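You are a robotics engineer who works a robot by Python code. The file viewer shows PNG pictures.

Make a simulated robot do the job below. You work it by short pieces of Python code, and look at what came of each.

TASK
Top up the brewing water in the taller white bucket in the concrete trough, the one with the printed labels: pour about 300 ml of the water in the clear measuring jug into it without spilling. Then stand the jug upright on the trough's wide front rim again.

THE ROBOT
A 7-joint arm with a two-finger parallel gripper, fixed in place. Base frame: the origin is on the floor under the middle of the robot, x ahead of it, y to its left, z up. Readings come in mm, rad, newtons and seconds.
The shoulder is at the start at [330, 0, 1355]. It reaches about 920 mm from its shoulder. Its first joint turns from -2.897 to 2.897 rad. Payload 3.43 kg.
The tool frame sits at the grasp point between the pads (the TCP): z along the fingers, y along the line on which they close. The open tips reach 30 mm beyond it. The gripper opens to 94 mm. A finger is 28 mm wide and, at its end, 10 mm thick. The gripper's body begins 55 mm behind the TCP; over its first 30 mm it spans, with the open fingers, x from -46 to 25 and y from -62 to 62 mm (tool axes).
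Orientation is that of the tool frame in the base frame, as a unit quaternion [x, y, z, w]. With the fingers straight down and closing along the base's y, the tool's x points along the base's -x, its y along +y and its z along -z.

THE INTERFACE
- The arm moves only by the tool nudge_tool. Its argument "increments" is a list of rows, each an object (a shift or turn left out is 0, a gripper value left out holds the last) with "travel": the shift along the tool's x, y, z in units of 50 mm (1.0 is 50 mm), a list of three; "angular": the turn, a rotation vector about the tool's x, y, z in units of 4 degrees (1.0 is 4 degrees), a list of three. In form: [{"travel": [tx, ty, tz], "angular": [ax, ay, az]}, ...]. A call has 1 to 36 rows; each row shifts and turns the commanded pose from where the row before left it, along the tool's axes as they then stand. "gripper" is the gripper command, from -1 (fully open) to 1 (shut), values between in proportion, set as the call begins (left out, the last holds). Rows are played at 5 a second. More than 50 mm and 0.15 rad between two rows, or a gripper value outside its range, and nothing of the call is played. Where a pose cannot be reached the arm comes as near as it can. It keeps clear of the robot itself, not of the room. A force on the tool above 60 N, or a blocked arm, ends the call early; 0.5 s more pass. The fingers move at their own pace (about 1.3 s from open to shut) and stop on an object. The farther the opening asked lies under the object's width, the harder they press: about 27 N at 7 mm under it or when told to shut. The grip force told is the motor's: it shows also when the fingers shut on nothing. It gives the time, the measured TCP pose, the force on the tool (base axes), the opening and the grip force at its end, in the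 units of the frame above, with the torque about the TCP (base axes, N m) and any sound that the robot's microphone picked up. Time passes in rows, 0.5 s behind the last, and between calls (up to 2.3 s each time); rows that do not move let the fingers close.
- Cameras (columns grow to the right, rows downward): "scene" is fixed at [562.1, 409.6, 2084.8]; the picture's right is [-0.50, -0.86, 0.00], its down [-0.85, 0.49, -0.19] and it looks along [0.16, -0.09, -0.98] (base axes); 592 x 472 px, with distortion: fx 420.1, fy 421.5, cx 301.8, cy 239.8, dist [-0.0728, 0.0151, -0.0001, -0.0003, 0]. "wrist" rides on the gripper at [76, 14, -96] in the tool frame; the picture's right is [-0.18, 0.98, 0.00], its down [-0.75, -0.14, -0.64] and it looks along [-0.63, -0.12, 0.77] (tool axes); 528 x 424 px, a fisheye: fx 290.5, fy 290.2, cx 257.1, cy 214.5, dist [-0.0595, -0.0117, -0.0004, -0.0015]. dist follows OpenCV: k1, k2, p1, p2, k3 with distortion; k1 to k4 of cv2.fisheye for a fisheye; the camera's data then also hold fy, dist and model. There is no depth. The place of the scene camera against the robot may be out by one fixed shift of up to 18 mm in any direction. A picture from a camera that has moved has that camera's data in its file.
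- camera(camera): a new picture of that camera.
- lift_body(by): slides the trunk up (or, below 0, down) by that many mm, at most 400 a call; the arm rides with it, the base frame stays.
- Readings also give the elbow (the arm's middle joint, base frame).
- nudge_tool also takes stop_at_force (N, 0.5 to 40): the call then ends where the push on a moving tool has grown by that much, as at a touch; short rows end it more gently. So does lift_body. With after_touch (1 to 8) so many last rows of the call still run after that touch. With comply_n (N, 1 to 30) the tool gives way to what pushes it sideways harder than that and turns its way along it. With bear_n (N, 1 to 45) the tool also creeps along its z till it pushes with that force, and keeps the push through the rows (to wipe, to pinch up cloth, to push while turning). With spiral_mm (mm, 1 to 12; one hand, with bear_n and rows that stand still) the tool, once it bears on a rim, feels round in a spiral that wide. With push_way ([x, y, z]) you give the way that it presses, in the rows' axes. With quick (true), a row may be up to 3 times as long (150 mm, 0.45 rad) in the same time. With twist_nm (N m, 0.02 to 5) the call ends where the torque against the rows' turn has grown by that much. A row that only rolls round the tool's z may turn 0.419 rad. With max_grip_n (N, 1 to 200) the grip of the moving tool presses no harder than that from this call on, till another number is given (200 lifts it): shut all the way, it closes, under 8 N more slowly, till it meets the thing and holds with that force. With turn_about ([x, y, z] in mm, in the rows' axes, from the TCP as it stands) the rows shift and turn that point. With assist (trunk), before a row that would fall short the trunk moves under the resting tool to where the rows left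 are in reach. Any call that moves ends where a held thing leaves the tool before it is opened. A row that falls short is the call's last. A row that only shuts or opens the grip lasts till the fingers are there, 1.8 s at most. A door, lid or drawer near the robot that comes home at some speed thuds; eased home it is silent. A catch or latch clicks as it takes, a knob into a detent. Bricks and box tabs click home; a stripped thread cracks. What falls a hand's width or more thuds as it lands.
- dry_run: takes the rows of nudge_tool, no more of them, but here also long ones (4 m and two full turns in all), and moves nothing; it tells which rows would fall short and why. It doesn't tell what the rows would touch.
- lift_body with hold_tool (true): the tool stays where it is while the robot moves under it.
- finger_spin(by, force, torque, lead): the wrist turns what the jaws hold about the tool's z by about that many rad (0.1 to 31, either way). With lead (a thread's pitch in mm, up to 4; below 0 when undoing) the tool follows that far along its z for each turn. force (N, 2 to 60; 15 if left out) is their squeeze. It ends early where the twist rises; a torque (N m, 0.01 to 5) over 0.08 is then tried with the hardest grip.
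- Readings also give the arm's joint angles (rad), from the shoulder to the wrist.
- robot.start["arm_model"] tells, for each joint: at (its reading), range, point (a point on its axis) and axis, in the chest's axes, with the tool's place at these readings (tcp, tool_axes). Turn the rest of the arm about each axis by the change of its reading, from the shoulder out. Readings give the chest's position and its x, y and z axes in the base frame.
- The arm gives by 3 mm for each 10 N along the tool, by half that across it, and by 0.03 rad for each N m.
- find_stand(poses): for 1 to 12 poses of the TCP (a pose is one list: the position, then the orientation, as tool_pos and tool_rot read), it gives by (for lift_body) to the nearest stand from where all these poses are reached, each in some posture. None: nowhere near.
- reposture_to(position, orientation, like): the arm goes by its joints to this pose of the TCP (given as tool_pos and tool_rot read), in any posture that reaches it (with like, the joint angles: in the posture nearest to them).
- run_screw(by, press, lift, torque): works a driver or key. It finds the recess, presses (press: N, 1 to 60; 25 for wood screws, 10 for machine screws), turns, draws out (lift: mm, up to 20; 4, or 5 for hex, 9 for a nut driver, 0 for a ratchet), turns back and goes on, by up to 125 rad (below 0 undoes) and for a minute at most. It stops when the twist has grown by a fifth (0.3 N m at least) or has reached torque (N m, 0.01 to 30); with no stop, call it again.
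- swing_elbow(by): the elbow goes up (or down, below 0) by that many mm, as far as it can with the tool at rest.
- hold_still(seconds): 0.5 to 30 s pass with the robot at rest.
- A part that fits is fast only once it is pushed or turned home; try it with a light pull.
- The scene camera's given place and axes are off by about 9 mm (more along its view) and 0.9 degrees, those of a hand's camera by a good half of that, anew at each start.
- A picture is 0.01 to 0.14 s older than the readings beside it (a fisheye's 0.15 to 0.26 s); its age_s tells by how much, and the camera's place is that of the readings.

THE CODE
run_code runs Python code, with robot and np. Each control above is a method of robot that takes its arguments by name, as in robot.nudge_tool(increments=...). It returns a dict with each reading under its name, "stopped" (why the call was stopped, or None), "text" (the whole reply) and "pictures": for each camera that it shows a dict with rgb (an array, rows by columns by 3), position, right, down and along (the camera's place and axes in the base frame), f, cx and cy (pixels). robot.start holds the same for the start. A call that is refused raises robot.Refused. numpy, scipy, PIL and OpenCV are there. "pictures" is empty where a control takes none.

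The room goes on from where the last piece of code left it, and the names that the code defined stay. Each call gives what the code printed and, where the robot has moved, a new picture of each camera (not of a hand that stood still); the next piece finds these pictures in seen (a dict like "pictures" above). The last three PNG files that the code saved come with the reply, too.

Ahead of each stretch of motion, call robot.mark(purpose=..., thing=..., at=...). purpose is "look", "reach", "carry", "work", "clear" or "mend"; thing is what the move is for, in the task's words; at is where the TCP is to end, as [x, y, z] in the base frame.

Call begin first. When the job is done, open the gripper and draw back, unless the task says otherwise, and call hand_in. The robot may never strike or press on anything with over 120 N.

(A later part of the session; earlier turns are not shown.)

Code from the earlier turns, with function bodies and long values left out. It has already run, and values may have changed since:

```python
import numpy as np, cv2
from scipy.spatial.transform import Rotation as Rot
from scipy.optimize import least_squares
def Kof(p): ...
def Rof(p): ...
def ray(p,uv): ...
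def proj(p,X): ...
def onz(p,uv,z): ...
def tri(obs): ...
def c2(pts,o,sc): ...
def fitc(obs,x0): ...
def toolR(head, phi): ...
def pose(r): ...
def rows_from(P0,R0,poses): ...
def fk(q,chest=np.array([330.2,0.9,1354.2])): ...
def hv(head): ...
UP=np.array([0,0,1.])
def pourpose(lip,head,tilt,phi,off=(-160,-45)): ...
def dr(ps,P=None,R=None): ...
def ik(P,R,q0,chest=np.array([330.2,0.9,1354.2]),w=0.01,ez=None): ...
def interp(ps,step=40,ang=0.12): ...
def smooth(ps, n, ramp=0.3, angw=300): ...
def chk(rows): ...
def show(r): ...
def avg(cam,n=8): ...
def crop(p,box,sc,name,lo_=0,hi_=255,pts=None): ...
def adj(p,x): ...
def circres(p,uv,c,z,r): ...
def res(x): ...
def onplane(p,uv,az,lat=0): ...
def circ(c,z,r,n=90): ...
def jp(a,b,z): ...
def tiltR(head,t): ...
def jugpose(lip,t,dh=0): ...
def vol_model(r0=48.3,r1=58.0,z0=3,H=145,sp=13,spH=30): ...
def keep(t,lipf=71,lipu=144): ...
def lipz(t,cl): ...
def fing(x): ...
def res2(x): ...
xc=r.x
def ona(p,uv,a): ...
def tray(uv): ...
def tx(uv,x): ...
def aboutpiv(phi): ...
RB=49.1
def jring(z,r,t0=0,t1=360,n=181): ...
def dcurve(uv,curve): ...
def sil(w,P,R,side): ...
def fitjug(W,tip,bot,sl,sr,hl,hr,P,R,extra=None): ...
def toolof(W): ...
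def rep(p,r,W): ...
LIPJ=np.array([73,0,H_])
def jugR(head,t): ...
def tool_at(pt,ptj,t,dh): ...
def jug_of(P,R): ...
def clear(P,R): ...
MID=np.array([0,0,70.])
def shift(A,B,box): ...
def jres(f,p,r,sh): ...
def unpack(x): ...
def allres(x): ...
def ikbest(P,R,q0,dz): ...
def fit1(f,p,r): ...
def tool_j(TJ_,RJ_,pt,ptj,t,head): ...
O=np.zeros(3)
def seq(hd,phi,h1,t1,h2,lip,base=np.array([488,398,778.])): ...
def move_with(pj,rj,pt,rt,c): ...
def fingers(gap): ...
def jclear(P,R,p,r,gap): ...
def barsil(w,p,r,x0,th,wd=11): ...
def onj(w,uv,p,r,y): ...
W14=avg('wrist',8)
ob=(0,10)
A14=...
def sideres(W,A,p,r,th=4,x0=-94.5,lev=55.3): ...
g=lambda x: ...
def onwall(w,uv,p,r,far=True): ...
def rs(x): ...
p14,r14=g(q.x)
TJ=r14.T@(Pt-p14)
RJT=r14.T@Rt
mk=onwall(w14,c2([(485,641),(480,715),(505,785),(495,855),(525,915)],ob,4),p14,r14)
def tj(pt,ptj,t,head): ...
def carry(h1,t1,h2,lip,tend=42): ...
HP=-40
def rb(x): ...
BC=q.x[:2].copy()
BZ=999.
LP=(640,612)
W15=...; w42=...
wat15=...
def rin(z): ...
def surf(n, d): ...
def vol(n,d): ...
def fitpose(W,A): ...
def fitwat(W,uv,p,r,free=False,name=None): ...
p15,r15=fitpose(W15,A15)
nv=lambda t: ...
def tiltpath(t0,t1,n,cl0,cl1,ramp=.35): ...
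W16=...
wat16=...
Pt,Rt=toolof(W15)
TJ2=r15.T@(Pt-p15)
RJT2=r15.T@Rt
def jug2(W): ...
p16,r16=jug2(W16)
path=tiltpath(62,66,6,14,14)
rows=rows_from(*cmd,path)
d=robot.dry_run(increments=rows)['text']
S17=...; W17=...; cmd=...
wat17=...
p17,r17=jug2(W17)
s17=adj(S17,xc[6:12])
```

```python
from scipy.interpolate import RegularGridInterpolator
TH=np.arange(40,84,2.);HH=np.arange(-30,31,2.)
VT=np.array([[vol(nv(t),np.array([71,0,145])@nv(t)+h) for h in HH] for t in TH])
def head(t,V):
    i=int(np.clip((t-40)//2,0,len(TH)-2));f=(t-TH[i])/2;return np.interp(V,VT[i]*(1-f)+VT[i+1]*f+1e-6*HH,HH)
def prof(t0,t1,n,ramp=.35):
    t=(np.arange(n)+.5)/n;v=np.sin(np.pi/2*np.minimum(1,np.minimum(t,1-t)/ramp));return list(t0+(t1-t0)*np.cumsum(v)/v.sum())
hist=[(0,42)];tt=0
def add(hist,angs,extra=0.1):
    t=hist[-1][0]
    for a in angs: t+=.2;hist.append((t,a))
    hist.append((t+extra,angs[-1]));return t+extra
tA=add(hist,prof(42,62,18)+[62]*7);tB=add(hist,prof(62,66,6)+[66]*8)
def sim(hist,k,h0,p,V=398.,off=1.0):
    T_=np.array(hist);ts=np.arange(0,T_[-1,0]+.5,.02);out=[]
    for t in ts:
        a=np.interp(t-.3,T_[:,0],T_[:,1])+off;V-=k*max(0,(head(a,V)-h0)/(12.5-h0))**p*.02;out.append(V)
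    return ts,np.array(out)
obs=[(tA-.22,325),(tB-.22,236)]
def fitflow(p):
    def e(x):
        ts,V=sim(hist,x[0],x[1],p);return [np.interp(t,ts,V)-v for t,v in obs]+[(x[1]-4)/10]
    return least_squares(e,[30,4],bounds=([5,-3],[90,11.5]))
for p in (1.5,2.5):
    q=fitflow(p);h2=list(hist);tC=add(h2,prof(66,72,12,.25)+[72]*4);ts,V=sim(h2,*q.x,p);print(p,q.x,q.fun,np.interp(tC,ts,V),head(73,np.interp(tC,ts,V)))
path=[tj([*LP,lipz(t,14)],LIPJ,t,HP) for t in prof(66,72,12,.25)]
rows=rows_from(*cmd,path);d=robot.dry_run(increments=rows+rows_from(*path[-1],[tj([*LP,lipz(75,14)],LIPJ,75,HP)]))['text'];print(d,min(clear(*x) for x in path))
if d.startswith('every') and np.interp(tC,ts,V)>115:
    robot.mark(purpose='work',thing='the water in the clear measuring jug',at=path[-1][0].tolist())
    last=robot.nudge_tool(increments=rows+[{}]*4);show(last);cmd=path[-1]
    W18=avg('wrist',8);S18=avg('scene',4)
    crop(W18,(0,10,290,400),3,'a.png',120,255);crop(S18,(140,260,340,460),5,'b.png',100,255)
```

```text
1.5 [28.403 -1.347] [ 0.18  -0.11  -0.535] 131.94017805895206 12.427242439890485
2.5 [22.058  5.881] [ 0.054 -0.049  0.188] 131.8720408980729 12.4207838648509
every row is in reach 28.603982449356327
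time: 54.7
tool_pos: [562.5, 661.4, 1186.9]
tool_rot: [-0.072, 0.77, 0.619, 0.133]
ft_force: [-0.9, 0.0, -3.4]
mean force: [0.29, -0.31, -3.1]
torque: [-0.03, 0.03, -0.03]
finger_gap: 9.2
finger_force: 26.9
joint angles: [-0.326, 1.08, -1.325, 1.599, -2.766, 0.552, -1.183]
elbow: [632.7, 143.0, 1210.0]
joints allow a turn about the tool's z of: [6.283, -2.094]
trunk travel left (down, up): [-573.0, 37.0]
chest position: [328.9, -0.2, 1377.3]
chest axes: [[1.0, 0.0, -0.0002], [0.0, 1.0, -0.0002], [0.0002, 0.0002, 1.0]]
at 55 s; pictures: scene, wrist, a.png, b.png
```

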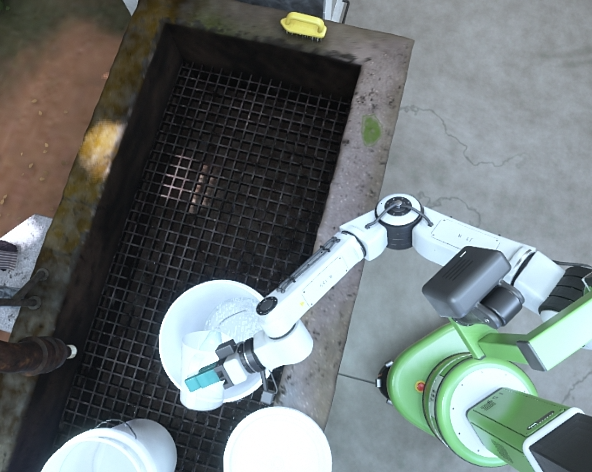

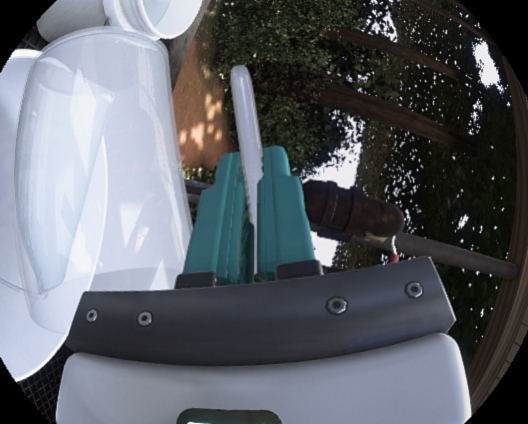

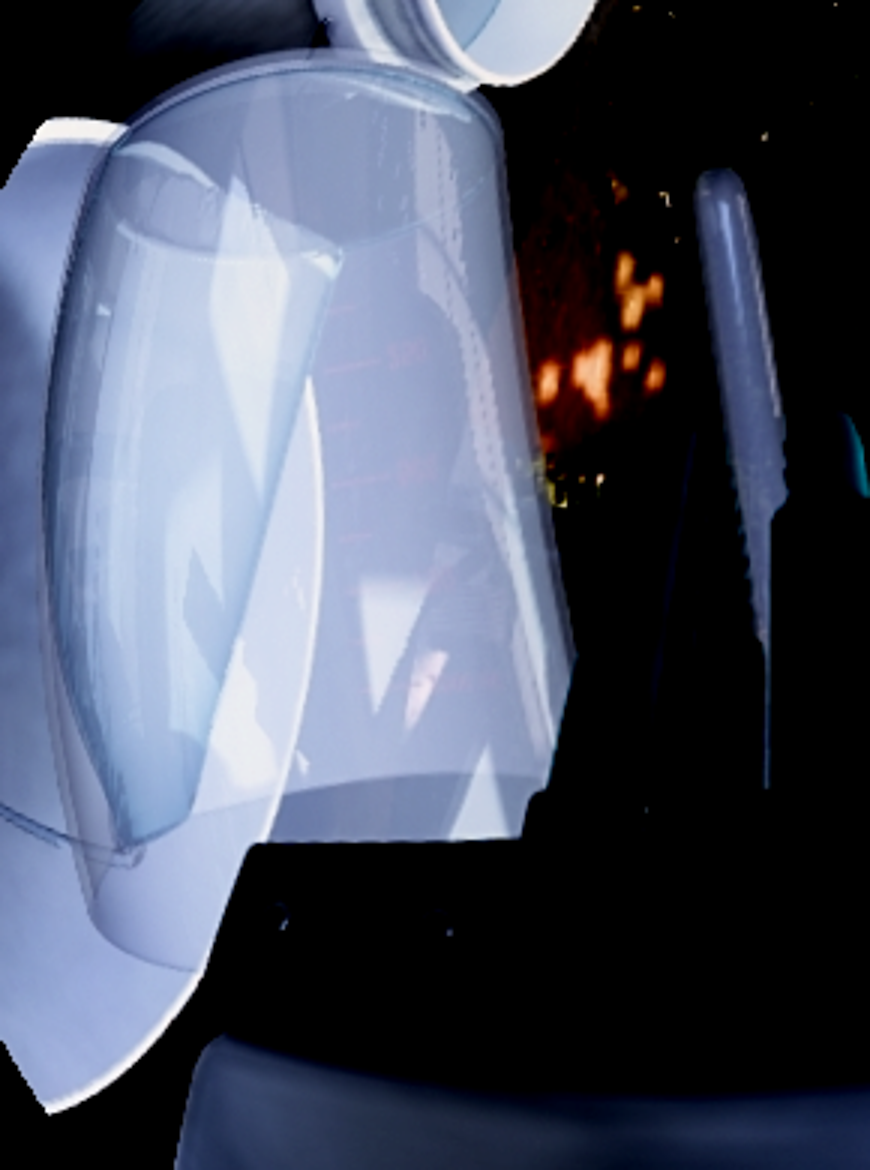

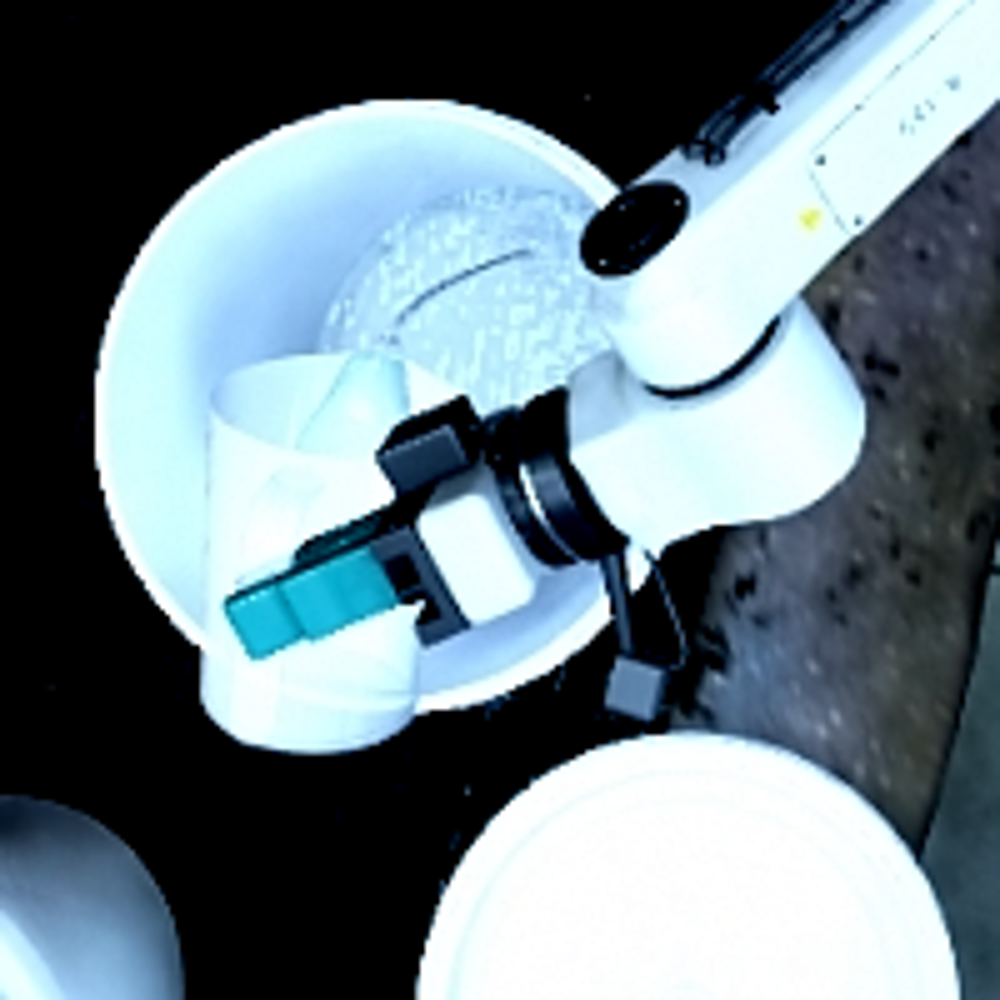

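```python
wat18=c2([(112,152),(85,220),(62,320),(48,430),(48,540),(60,650),(340,265),(318,345),(290,450),(255,570),(222,680),(195,790)],ob,3)
p18,r18=jug2(W18)
fitwat(W18,wat18,p18,r18,True);fitwat(W18,wat18,p18,r18,False,'a.png')
# far edge only (the near edge grazes the wall)
for W,wt,pp_ in((W15,wat15[10:16],(p15,r15)),(W16,wat16[8:],(p16,r16)),(W17,wat17[7:],(p17,r17)),(W18,wat18[6:],(p18,r18))):
    w=adj(W,xc[:6]);n=pp_[1].T@UP;d=onwall(w,wt,*pp_,True)@n;print(d.round(1),round(vol(n,d.mean())))
hist=list(h2)
for V0 in (135,145,155):
  for p in (1.5,2.5):
    q=fitflow(p) if False else None
    k,h0=((28.4,-1.35) if p==1.5 else (22.06,5.88))
    out=[]
    for up,nh in((0,2),(0,4),(1,5),(1,7),(2,6),(2,8)):
        hh=[(0,72)];add(hh,prof(72,72+up+1e-6,nh,.4)+prof(72+up,42,12,.3))
        out.append(round(sim(hh,k,h0,p,V0)[1][-1]))
    print(V0,p,out)
```

```text
tilt 72.78 roll -0.57 vol 144 lip above water -13.3 rms 1.29
tilt 72.66 roll -0.11 vol 147 lip above water -13.4 rms 1.31
[37.8 41.4 40.7 39.4 39.2 38.6] 397
[12.8 14.4 14.7 14.7 15.2 16.3] 312
[2.1 3.8 4.2 3.4 3.3 4.6] 232
[-12.4 -11.9 -11.7 -12.6 -13.4 -12.3] 134
135 1.5 [108, 100, 93, 86, 85, 78]
135 2.5 [119, 115, 107, 103, 98, 94]
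145 1.5 [115, 106, 99, 91, 91, 83]
145 2.5 [124, 119, 110, 106, 100, 96]
155 1.5 [122, 113, 104, 96, 96, 88]
155 2.5 [128, 122, 113, 108, 102, 97]
at 55 s; pictures: a.png
```

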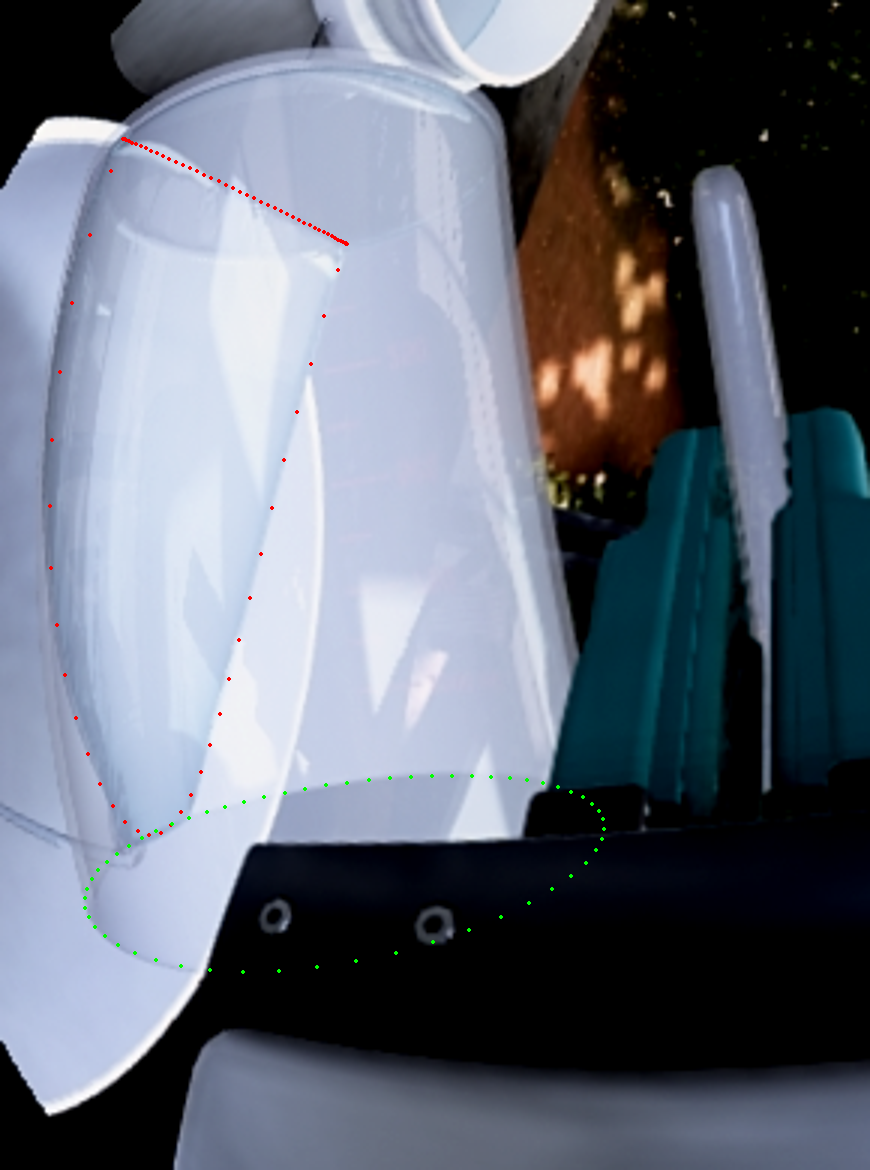

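```python
angs=prof(72,73,5,.4)+prof(73,42,12,.3)
path=[tj([*LP,lipz(t,14+6*max(0,62-t)/20)],LIPJ,t,HP) for t in angs]
rows=rows_from(*cmd,path);d=robot.dry_run(increments=rows)['text'];print(d,chk(rows),min(clear(*x) for x in path))
if d.startswith('every'):
    robot.mark(purpose='work',thing='the water in the clear measuring jug',at=path[-1][0].tolist())
    last=robot.nudge_tool(increments=rows+[{}]*9);show(last);cmd=path[-1]
    W19=avg('wrist',8);S19=avg('scene',4)
    crop(W19,(0,10,290,400),3,'a.png',120,255);crop(S19,(140,260,340,460),5,'b.png',100,255)
```

```text
every row is in reach (np.float64(8.058076537814012), np.float64(0.05742116301131306)) 28.764154178186093
time: 60.0
tool_pos: [515.6, 700.1, 1193.1]
tool_rot: [-0.213, 0.822, 0.455, 0.269]
ft_force: [-0.2, -0.6, -2.2]
mean force: [-0.05, -0.13, -2.49]
torque: [0.06, 0.1, -0.02]
finger_gap: 9.2
finger_force: 27.0
joint angles: [-0.565, 1.346, -1.424, 1.491, -2.667, 0.918, -1.37]
elbow: [618.0, 225.2, 1302.1]
joints allow a turn about the tool's z of: [4.887, -0.873]
trunk travel left (down, up): [-573.0, 37.0]
chest position: [328.9, -0.2, 1377.3]
chest axes: [[1.0, 0.0, -0.0002], [0.0, 1.0, -0.0002], [0.0002, 0.0002, 1.0]]
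at 60 s; pictures: scene, wrist, a.png, b.png
```

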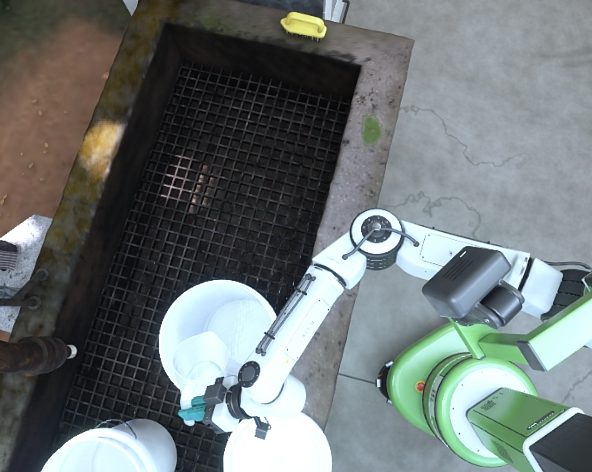

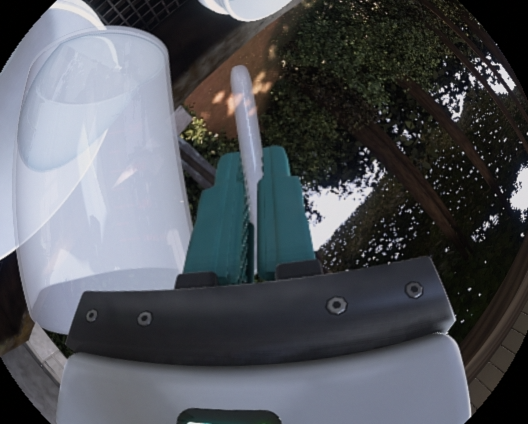

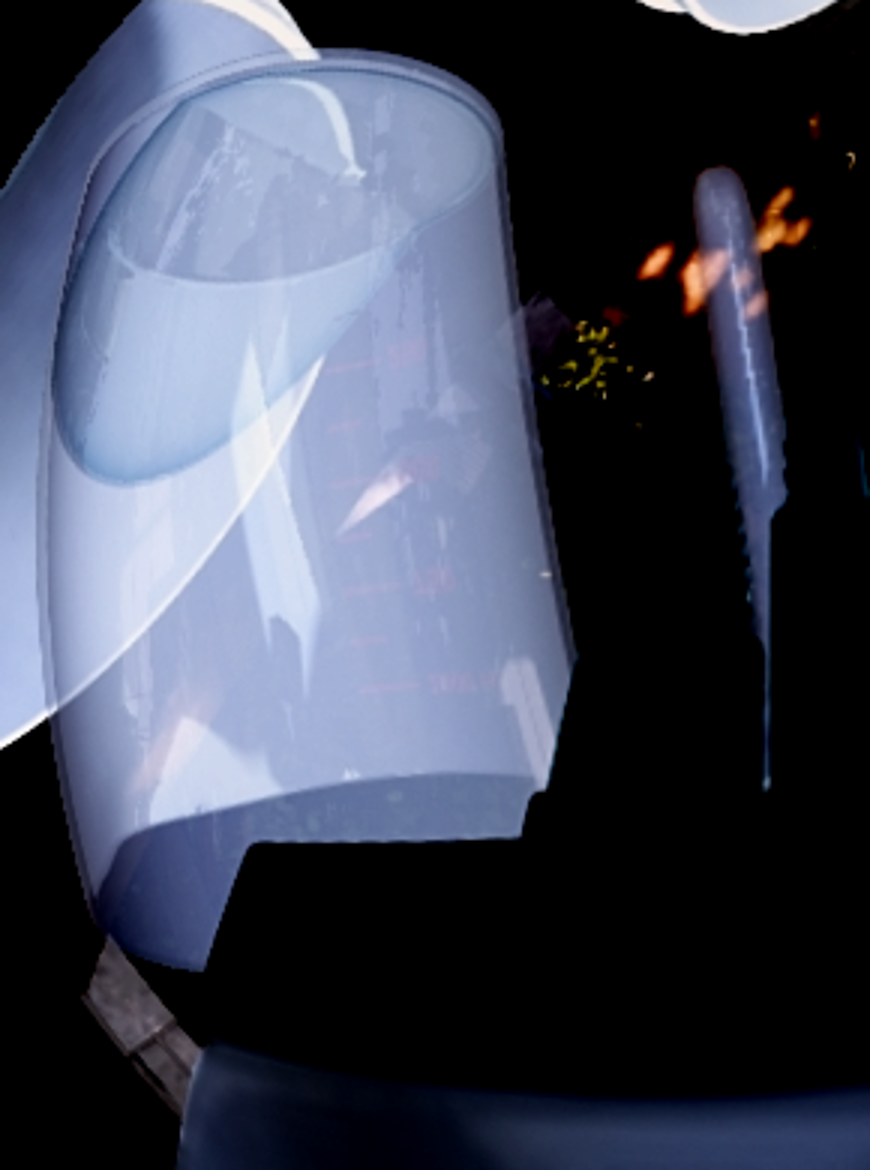

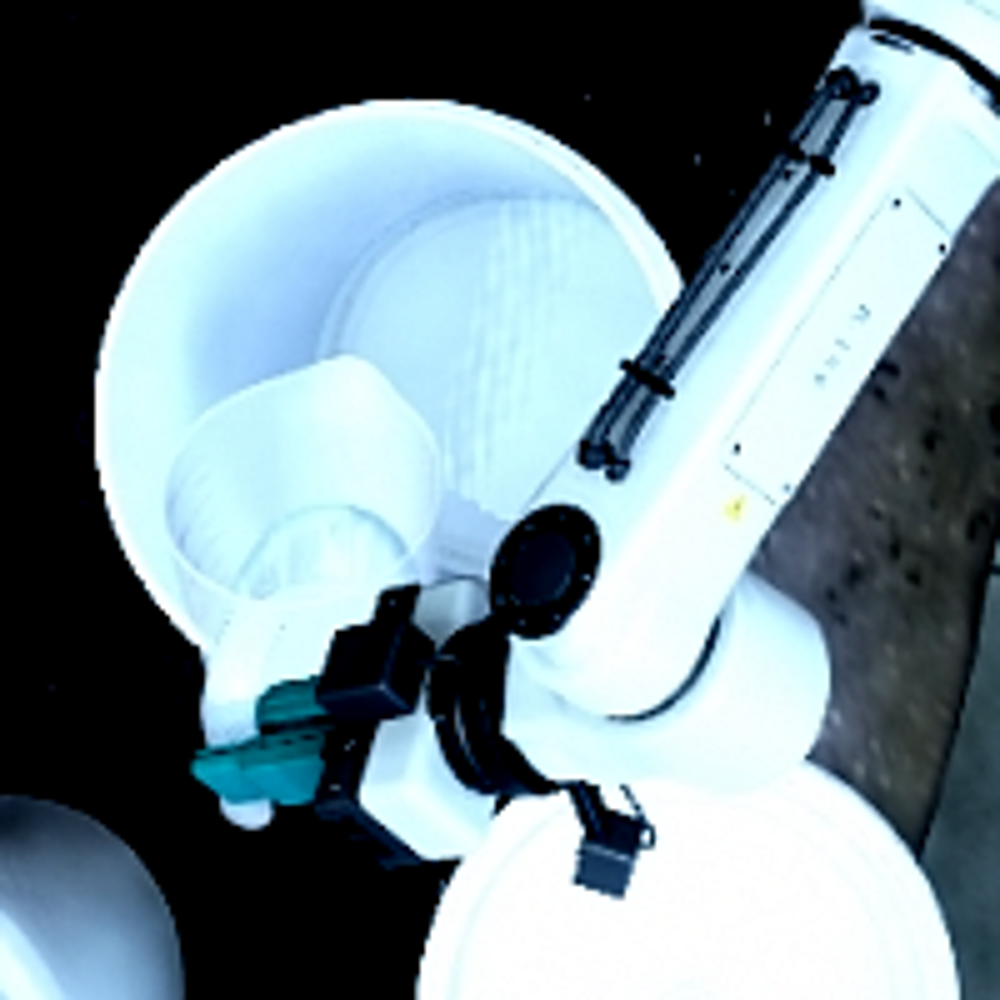

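```python
wat19=c2([(180,107),(135,165),(95,235),(66,310),(56,380),(63,440),(90,476),(130,486),(190,468),(260,418),(330,345),(385,278)],ob,3)
p19,r19=jug2(W19);fitwat(W19,wat19,p19,r19,True);n_,d_=fitwat(W19,wat19,p19,r19,False)
print('poured by level',round((398-vol(n_,d_))*1.02),'by weight',round((last['mean force'][2]-w42['mean force'][2])/9.81*1000))
TJ,RJT=(TJ+TJ2)/2,Rot.from_matrix([RJT,RJT2]).mean().as_matrix()
HB=-43;PB=np.array([488,395,775.])
zc=lambda t,cl:BZ+cl+70*np.cos(np.radians(t))+RB*np.sin(np.radians(t))
ps=[cmd,tj([538,522,zc(17,27)],MID,17,-41),tj([PB[0]+8,PB[1]+16,zc(4,22)],MID,4,-42),tj(PB+[0,0,110],O,0,HB),tj(PB+[0,0,9],O,0,HB)]
path=smooth(ps,25,ramp=.28)
rows=rows_from(*cmd,path);d=robot.dry_run(increments=rows)['text'];print(d,chk(rows),min(clear(*x) for x in path))
if d.startswith('every') and abs((398-vol(n_,d_))*1.02-300)<20:
    robot.mark(purpose='carry',thing='the clear measuring jug',at=tj(PB,O,0,HB)[0].tolist())
    last=robot.nudge_tool(increments=rows+[{}]*2);show(last);cmd=path[-1];print(cmd[0])
    W20=avg('wrist',8);crop(W20,(0,10,290,300),4,'a.png',100,230)
```

```text
tilt 44.37 roll -0.47 vol 120 lip above water 44.6 rms 0.73
tilt 42.8 roll -0.26 vol 126 lip above water 47.0 rms 0.95
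poured by level 277 by weight 304
every row is in reach (np.float64(36.071319896801946), np.float64(0.06856375598377315)) 26.9825771902101
at 60 s; pictures: scene, wrist
```

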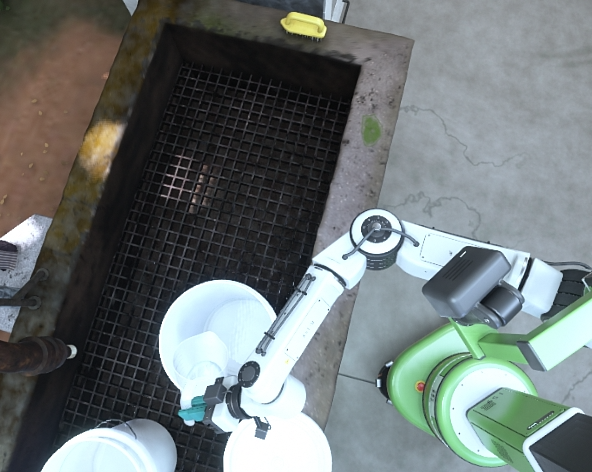

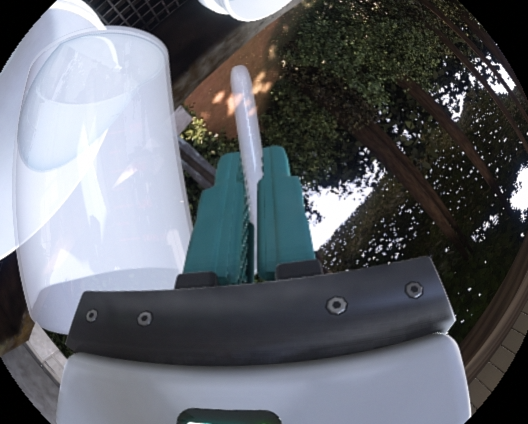

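```python
W19b=avg('wrist',16)
n_,d_=fitwat(W19b,wat19,p19,r19,False);w19=adj(W19b,xc[:6])
fl=lambda z:proj(w19,jring(z,rin(z),n=70)@r19.T+p19)
crop(W19b,(5,15,185,195),6,'a.png',150,245,[('red',proj(w19,surf(n_,d_)[::3]@r19.T+p19)),('lime',fl(3)),('yellow',fl(7))])
crop(W19b,(5,15,185,195),6,'b.png',160,235)
crop(W15,(5,15,185,245),5,'c.png',160,245)
```

```text
tilt 42.8 roll -0.26 vol 126 lip above water 47.0 rms 0.95
at 60 s; pictures: a.png, b.png, c.png
```

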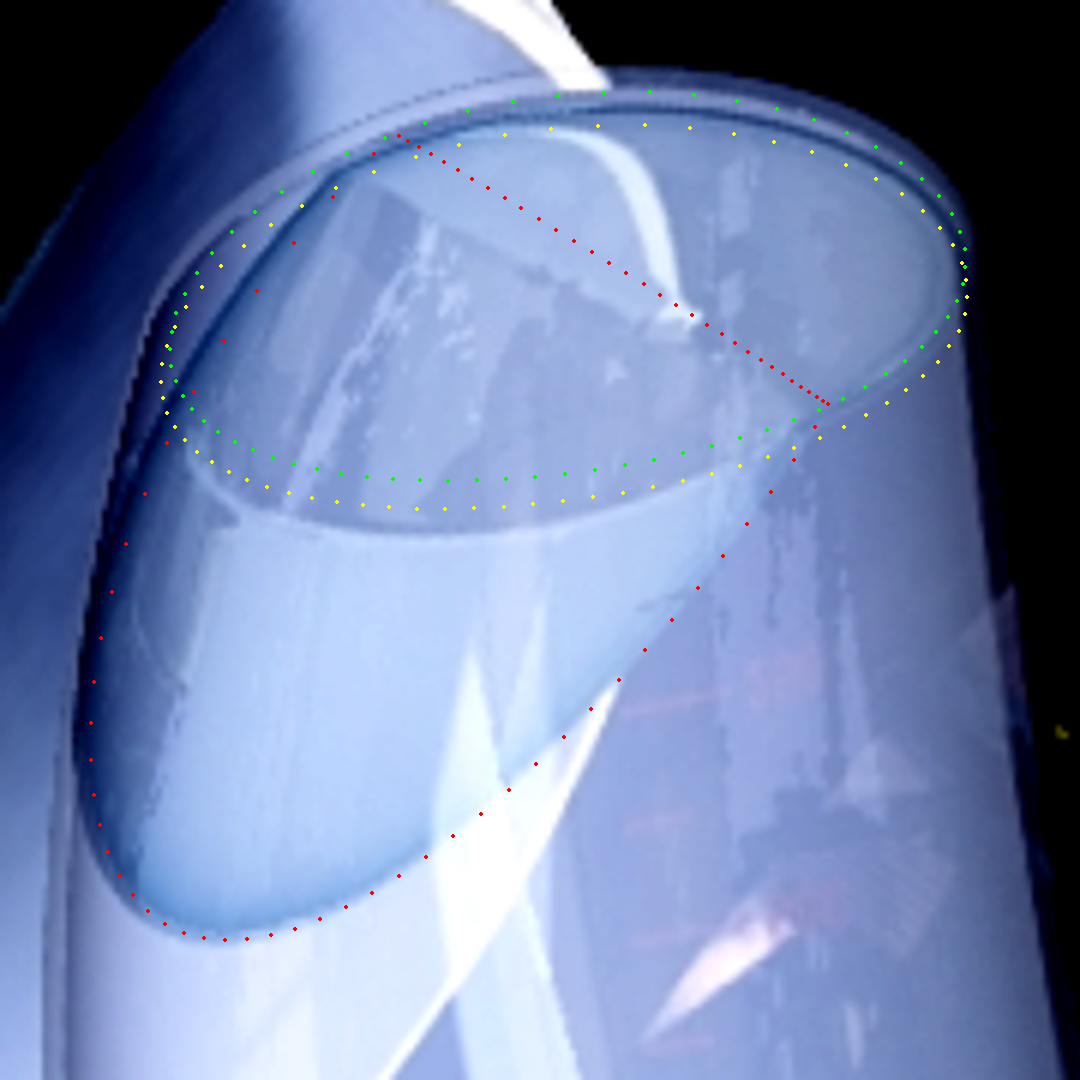

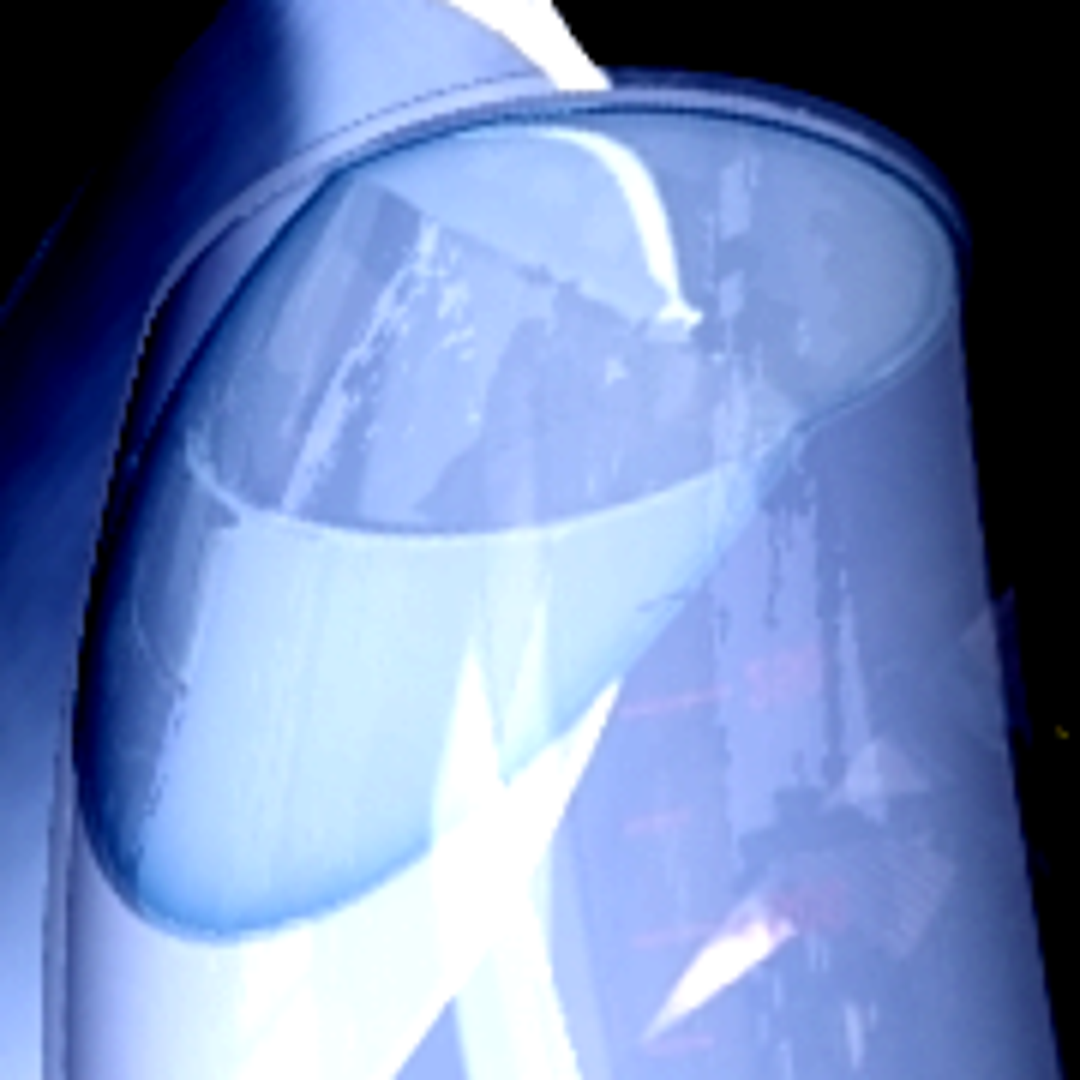

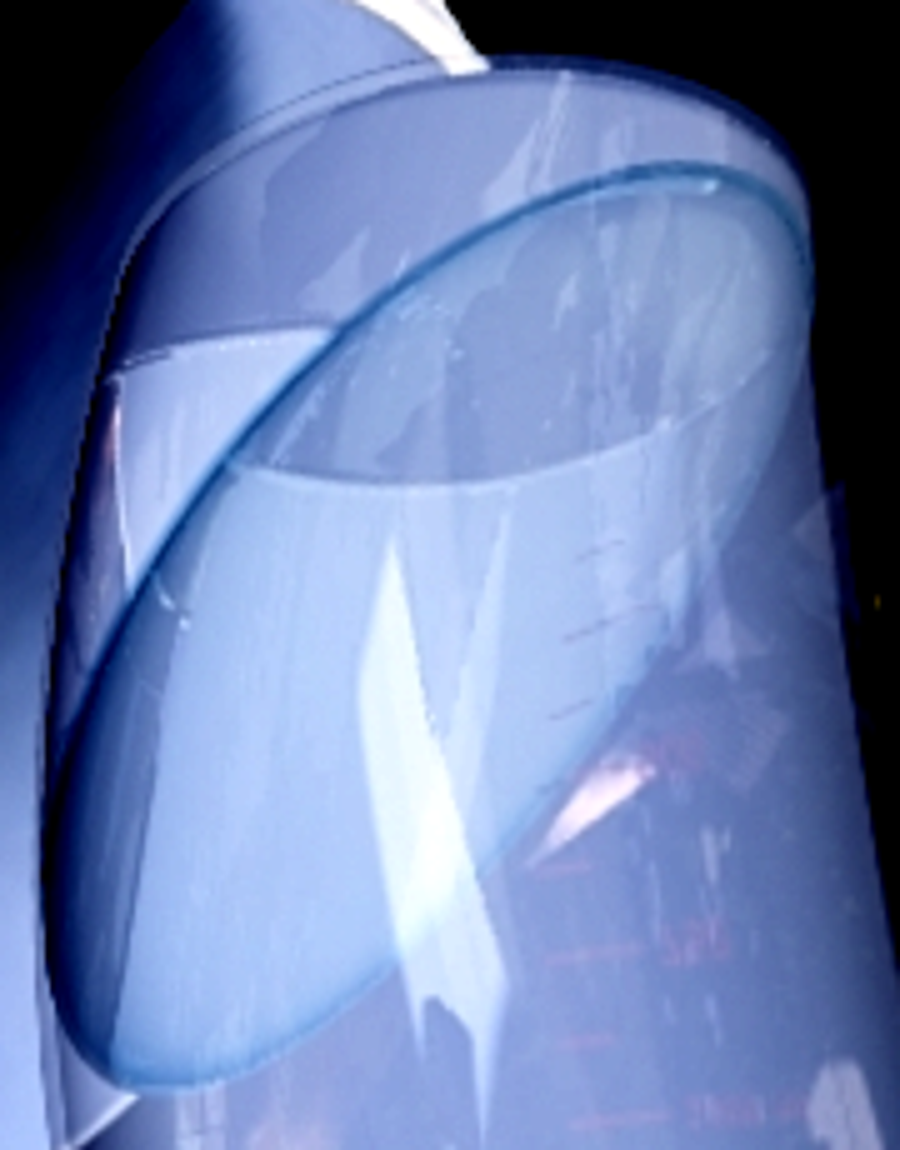

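```python
oc=(5,15)
wa19=c2([(330,172),(270,240),(210,320),(160,400),(120,480),(95,570),(78,660),(75,750),(85,820),(110,875),(150,918),(220,945),(300,928),(380,882),(430,848),(520,770),(600,690),(680,595),(750,505),(800,432)],oc,6)
fl19=c2([(400,135),(500,110),(620,101),(740,112),(850,150),(930,205),(960,270),(945,335),(890,385),(830,415)],oc,6)
wa15=c2([(47,850),(60,750),(100,650),(160,545),(240,430),(330,328),(430,245),(540,188),(640,160),(710,162),(780,195),(812,260),(805,370),(765,480),(700,590),(620,700),(540,800),(390,970),(310,1040),(230,1083),(160,1095),(105,1080),(65,1030),(47,950)],oc,5)
def surf2(n,d,r0,k,zf):
    t=np.linspace(0,2*np.pi,241);m=n[0]*np.cos(t)+n[1]*np.sin(t);z=np.maximum((d-m*r0)/(n[2]+m*k),zf);r=r0+k*z
    return np.c_[r*np.cos(t),r*np.sin(t),z]
def vol2(n,d,r0,k,zf):
    z=np.linspace(zf,145,600);r=r0+k*z;s_=np.hypot(n[0],n[1])+1e-9;c=np.clip((d-n[2]*z)/s_/r,-1,1)
    return np.trapezoid(r*r*(np.pi-np.arccos(c)+c*np.sqrt(1-c*c)),z)/1000 if hasattr(np,'trapezoid') else np.trapz(r*r*(np.pi-np.arccos(c)+c*np.sqrt(1-c*c)),z)/1000
mkuv=c2([(485,641),(480,715),(505,785),(495,855),(525,915)],ob,4)
def joint(x,full=False,sig=.03):
    r0,k,zf=x[:3];e=[];Vs=[]
    for i,(W,uv) in enumerate(((W14,A14['wat']),(W15,wa15),(W19b,wa19))):
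        w=adj(W,xc[:6]);p,r=jug2(W);p=p+r@x[3:6];r=r@Rot.from_rotvec([x[6],x[7],0]).as_matrix()
        y=x[8+3*i:11+3*i];n=Rot.from_rotvec([y[1],y[2],0]).apply(r.T@UP)
        e+=[dcurve(uv,proj(w,surf2(n,y[0],r0,k,zf)@r.T+p))/.6,y[1:]/sig];Vs.append(vol2(n,y[0],r0,k,zf))
        if i==2: e.append(dcurve(fl19,proj(w,jring(zf,r0+k*zf)@r.T+p))/.8)
        if i==0:
            zs=onwall(w,mkuv,p,r)[:,2];mv=np.array([vol2(UP,z,r0,k,zf) for z in zs]);e.append((mv-[500,625,750,875,1000])/6)
    e+=[[(Vs[0]-Vs[1])/4,(k-.068)/.005],x[3:6]/2.5,x[6:8]/.02]
    return (Vs,mv) if full else np.concatenate(e)
for sig in (.03,.005):
    q=least_squares(joint,[47.2,.068,4.5,0,0,0,0,0,55,0,0,39.4,0,0,11,0,0],x_scale='jac',kwargs=dict(sig=sig));Vs,mv=joint(q.x,True)
    print(q.x,q.fun.std().round(2),np.round(Vs),mv.round(),'poured',round((Vs[0]+Vs[1])/2-Vs[2]))
robot.mark(purpose='look',thing='the water in the clear measuring jug',at=cmd[0].tolist())
r=robot.hold_still(seconds=3);print(r['mean force'],r['torque'])
W20=avg('wrist',8);crop(W20,(5,15,185,195),6,'a.png',150,245,[('red',wa19)])
```

```text
[48.106  0.069  6.236  0.241 -1.573 -0.576 -0.008 -0.006 56.037 -0.012  0.02  40.506  0.015 -0.001  9.971  0.008 -0.015] 1.12 [396. 400. 111.] [500. 622. 751. 877. 999.] poured 286
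[48.072  0.069  6.684  0.002 -2.15  -0.84  -0.014 -0.004 56.419 -0.01   0.015 40.757  0.008 -0.001 10.944  0.001 -0.004] 1.25 [395. 398. 113.] [500. 624. 752. 877. 998.] poured 283
[0.18, -0.07, -2.61] [0.04, 0.15, -0.01]
at 63 s; pictures: scene, wrist, a.png
```

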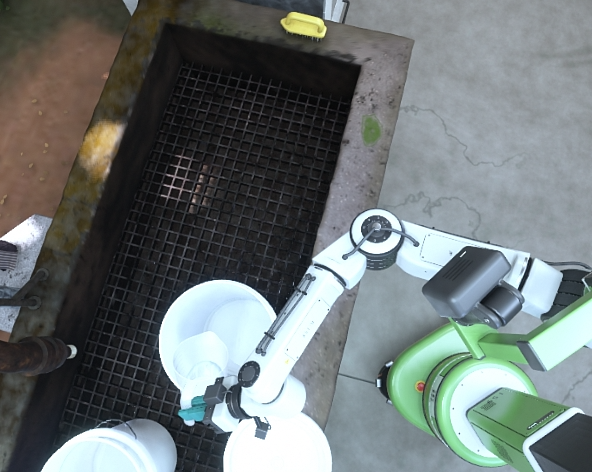

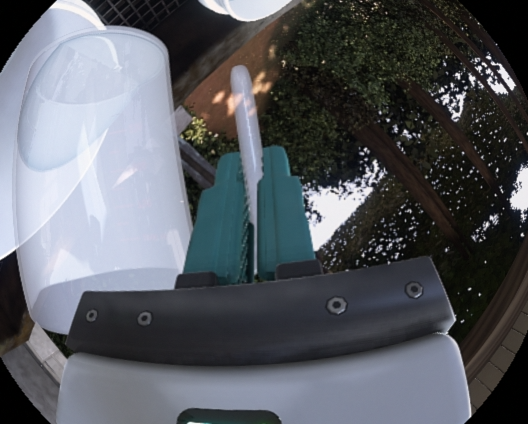

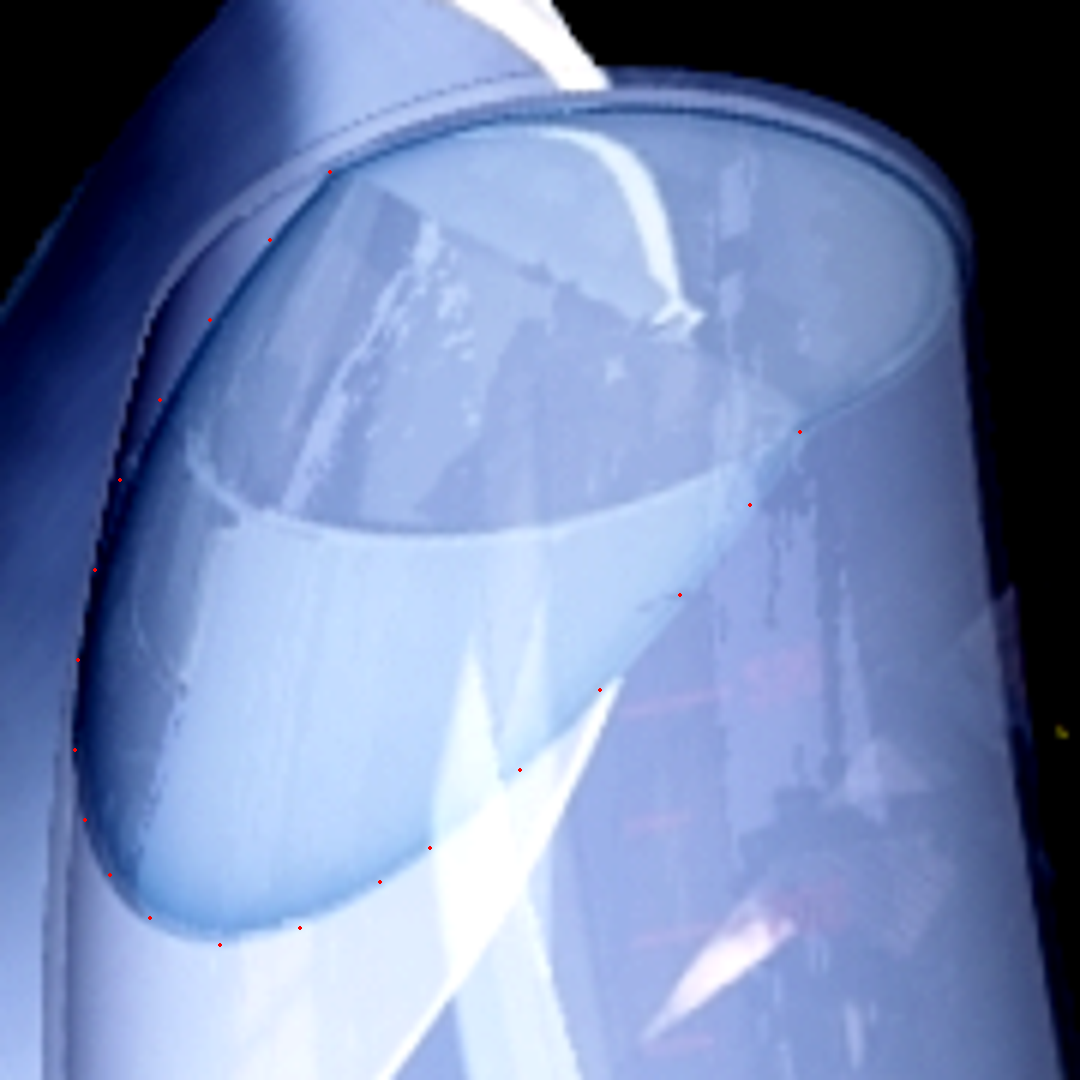

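```python
path=smooth(ps,25,ramp=.28)
rows=rows_from(*cmd,path);d=robot.dry_run(increments=rows)['text'];print(d,chk(rows),min(clear(*x) for x in path))
if d.startswith('every'):
    robot.mark(purpose='carry',thing='the clear measuring jug',at=tj(PB,O,0,HB)[0].tolist())
    last=robot.nudge_tool(increments=rows);show(last);cmd=path[-1];print(cmd[0])
    W21=avg('wrist',8);crop(W21,(0,10,290,300),4,'a.png',100,230)
    p,r_=jug2(W21);rep(p,r_,W21)
```

```text
every row is in reach (np.float64(36.071319896801946), np.float64(0.06856375598377315)) 26.9825771902101
time: 68.4
tool_pos: [412.3, 452.3, 886.9]
tool_rot: [-0.369, 0.805, 0.164, 0.433]
ft_force: [-0.3, -0.2, -2.9]
torque: [0.12, 0.2, 0.01]
finger_gap: 9.2
finger_force: 26.5
joint angles: [-0.892, 1.264, -2.279, 1.731, -2.861, 1.597, -0.859]
elbow: [526.9, 288.3, 1240.6]
joints allow a turn about the tool's z of: [3.84, -2.443]
trunk travel left (down, up): [-573.0, 37.0]
chest position: [328.7, -0.2, 1377.4]
chest axes: [[1.0, 0.0, -0.0001], [0.0, 1.0, -0.0002], [0.0001, 0.0002, 1.0]]
[410.374 451.933 886.516]
base [490.632 396.847 784.583] tilt fwd 0.28 roll 0.12 head -42.8 TCP in jug [-95.823 -11.073 101.839] rel phi 2.85
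at 68 s; pictures: scene, wrist, a.png
```

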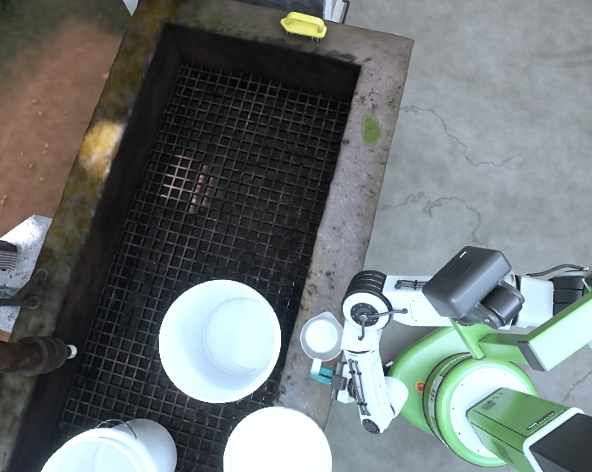

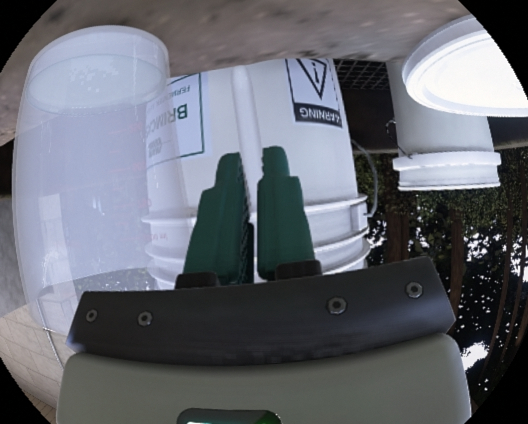

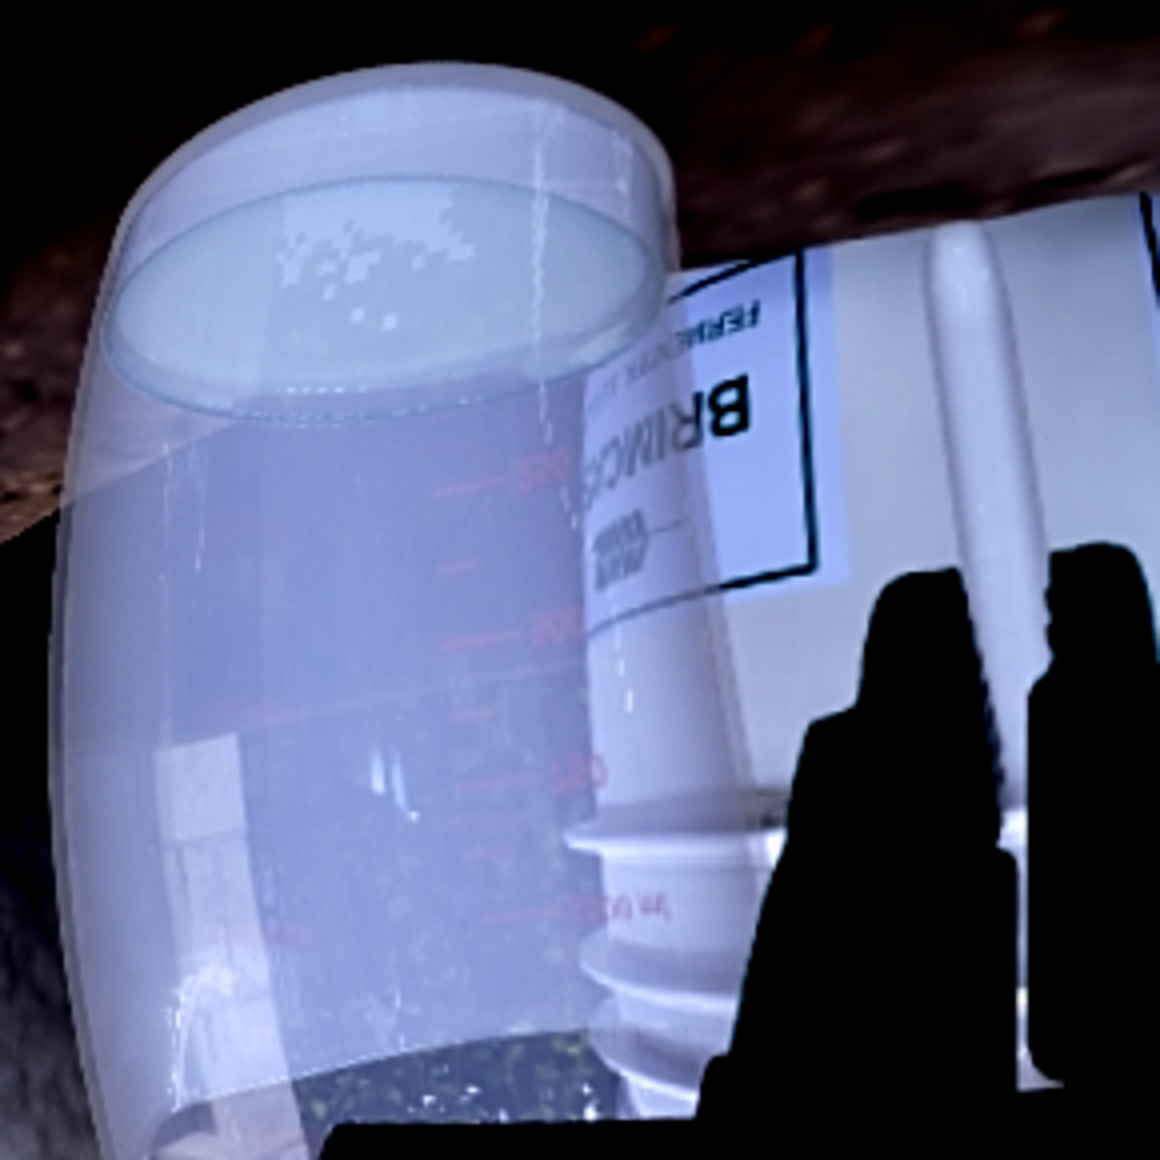

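```python
wa21=c2([(107,330),(135,272),(200,227),(290,190),(390,175),(480,177),(570,200),(640,240),(662,285),(640,335),(560,382),(470,411),(380,425),(290,427),(200,415),(135,385)],ob,4)
mk21=c2([(467,487),(458,567),(480,640),(473,713),(500,785),(490,853),(520,915)],ob,4)
A21=dict(bot=c2([(130,200),(175,153),(245,108),(325,76),(415,61),(495,64),(565,84),(625,118),(663,160)],ob,4),sl=c2([(95,300),(66,470),(50,650),(52,820),(74,1020)],ob,4),sr=c2([(678,230),(693,400),(720,580),(748,720)],ob,4),rimf=c2([(320,1072),(440,1046),(570,1031)],ob,4),hin=c2([(924,290),(938,420),(957,550)],ob,4),hout=c2([(1004,290),(1026,420),(1048,540)],ob,4))
p21,r21=fitpose(W21,A21);rep(p21,r21,W21);w21=adj(W21,xc[:6])
zs=onwall(w21,mk21,p21,r21)[:,2];print(zs)
co=np.polyfit(zs,np.arange(250,1001,125),2);print(np.polyval(co,zs).round())
for free in (True,False):
    n,d=fitwat(W21,wa21,p21,r21,free);n2,d2=fitwat(W14,A14['wat'],p14,r14,free)
    c14=np.polyval(co,d2/n2[2]+(zs[2]-mk[0,2]));c21=np.polyval(co,d/n[2]);print('levels',d2/n2[2],d/n[2],'by marks',round(c14),round(c21),'poured',round(c14-c21))
crop(W21,(10,15,190,195),6,'a.png',110,220,[('red',wa21)])
```

```text
pose change [ 0.7 -1.1 -0.1] [-0.24 -0.52 -0.1 ] 0.97
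base [491.011 395.608 784.48 ] tilt fwd -0.64 roll -0.13 head -42.8 TCP in jug [-95.304 -10.808 103.43 ] rel phi 2.0
[ 36.667  52.092  66.891  80.539  94.949 107.682 120.414]
[ 250.  375.  501.  621.  754.  875. 1000.]
tilt -0.94 roll -2.12 vol 123 lip above water 126.0 rms 0.36
tilt 2.59 roll 0.25 vol 396 lip above water 86.5 rms 0.32
levels 55.2111812123323 20.03830908916639 by marks 402 122 poured 280
tilt -0.64 roll -0.14 vol 121 lip above water 126.1 rms 1.12
tilt 2.82 roll -0.23 vol 398 lip above water 86.0 rms 0.37
levels 55.36691030890567 19.701738315255977 by marks 403 119 poured 284
at 68 s; pictures: a.png
```

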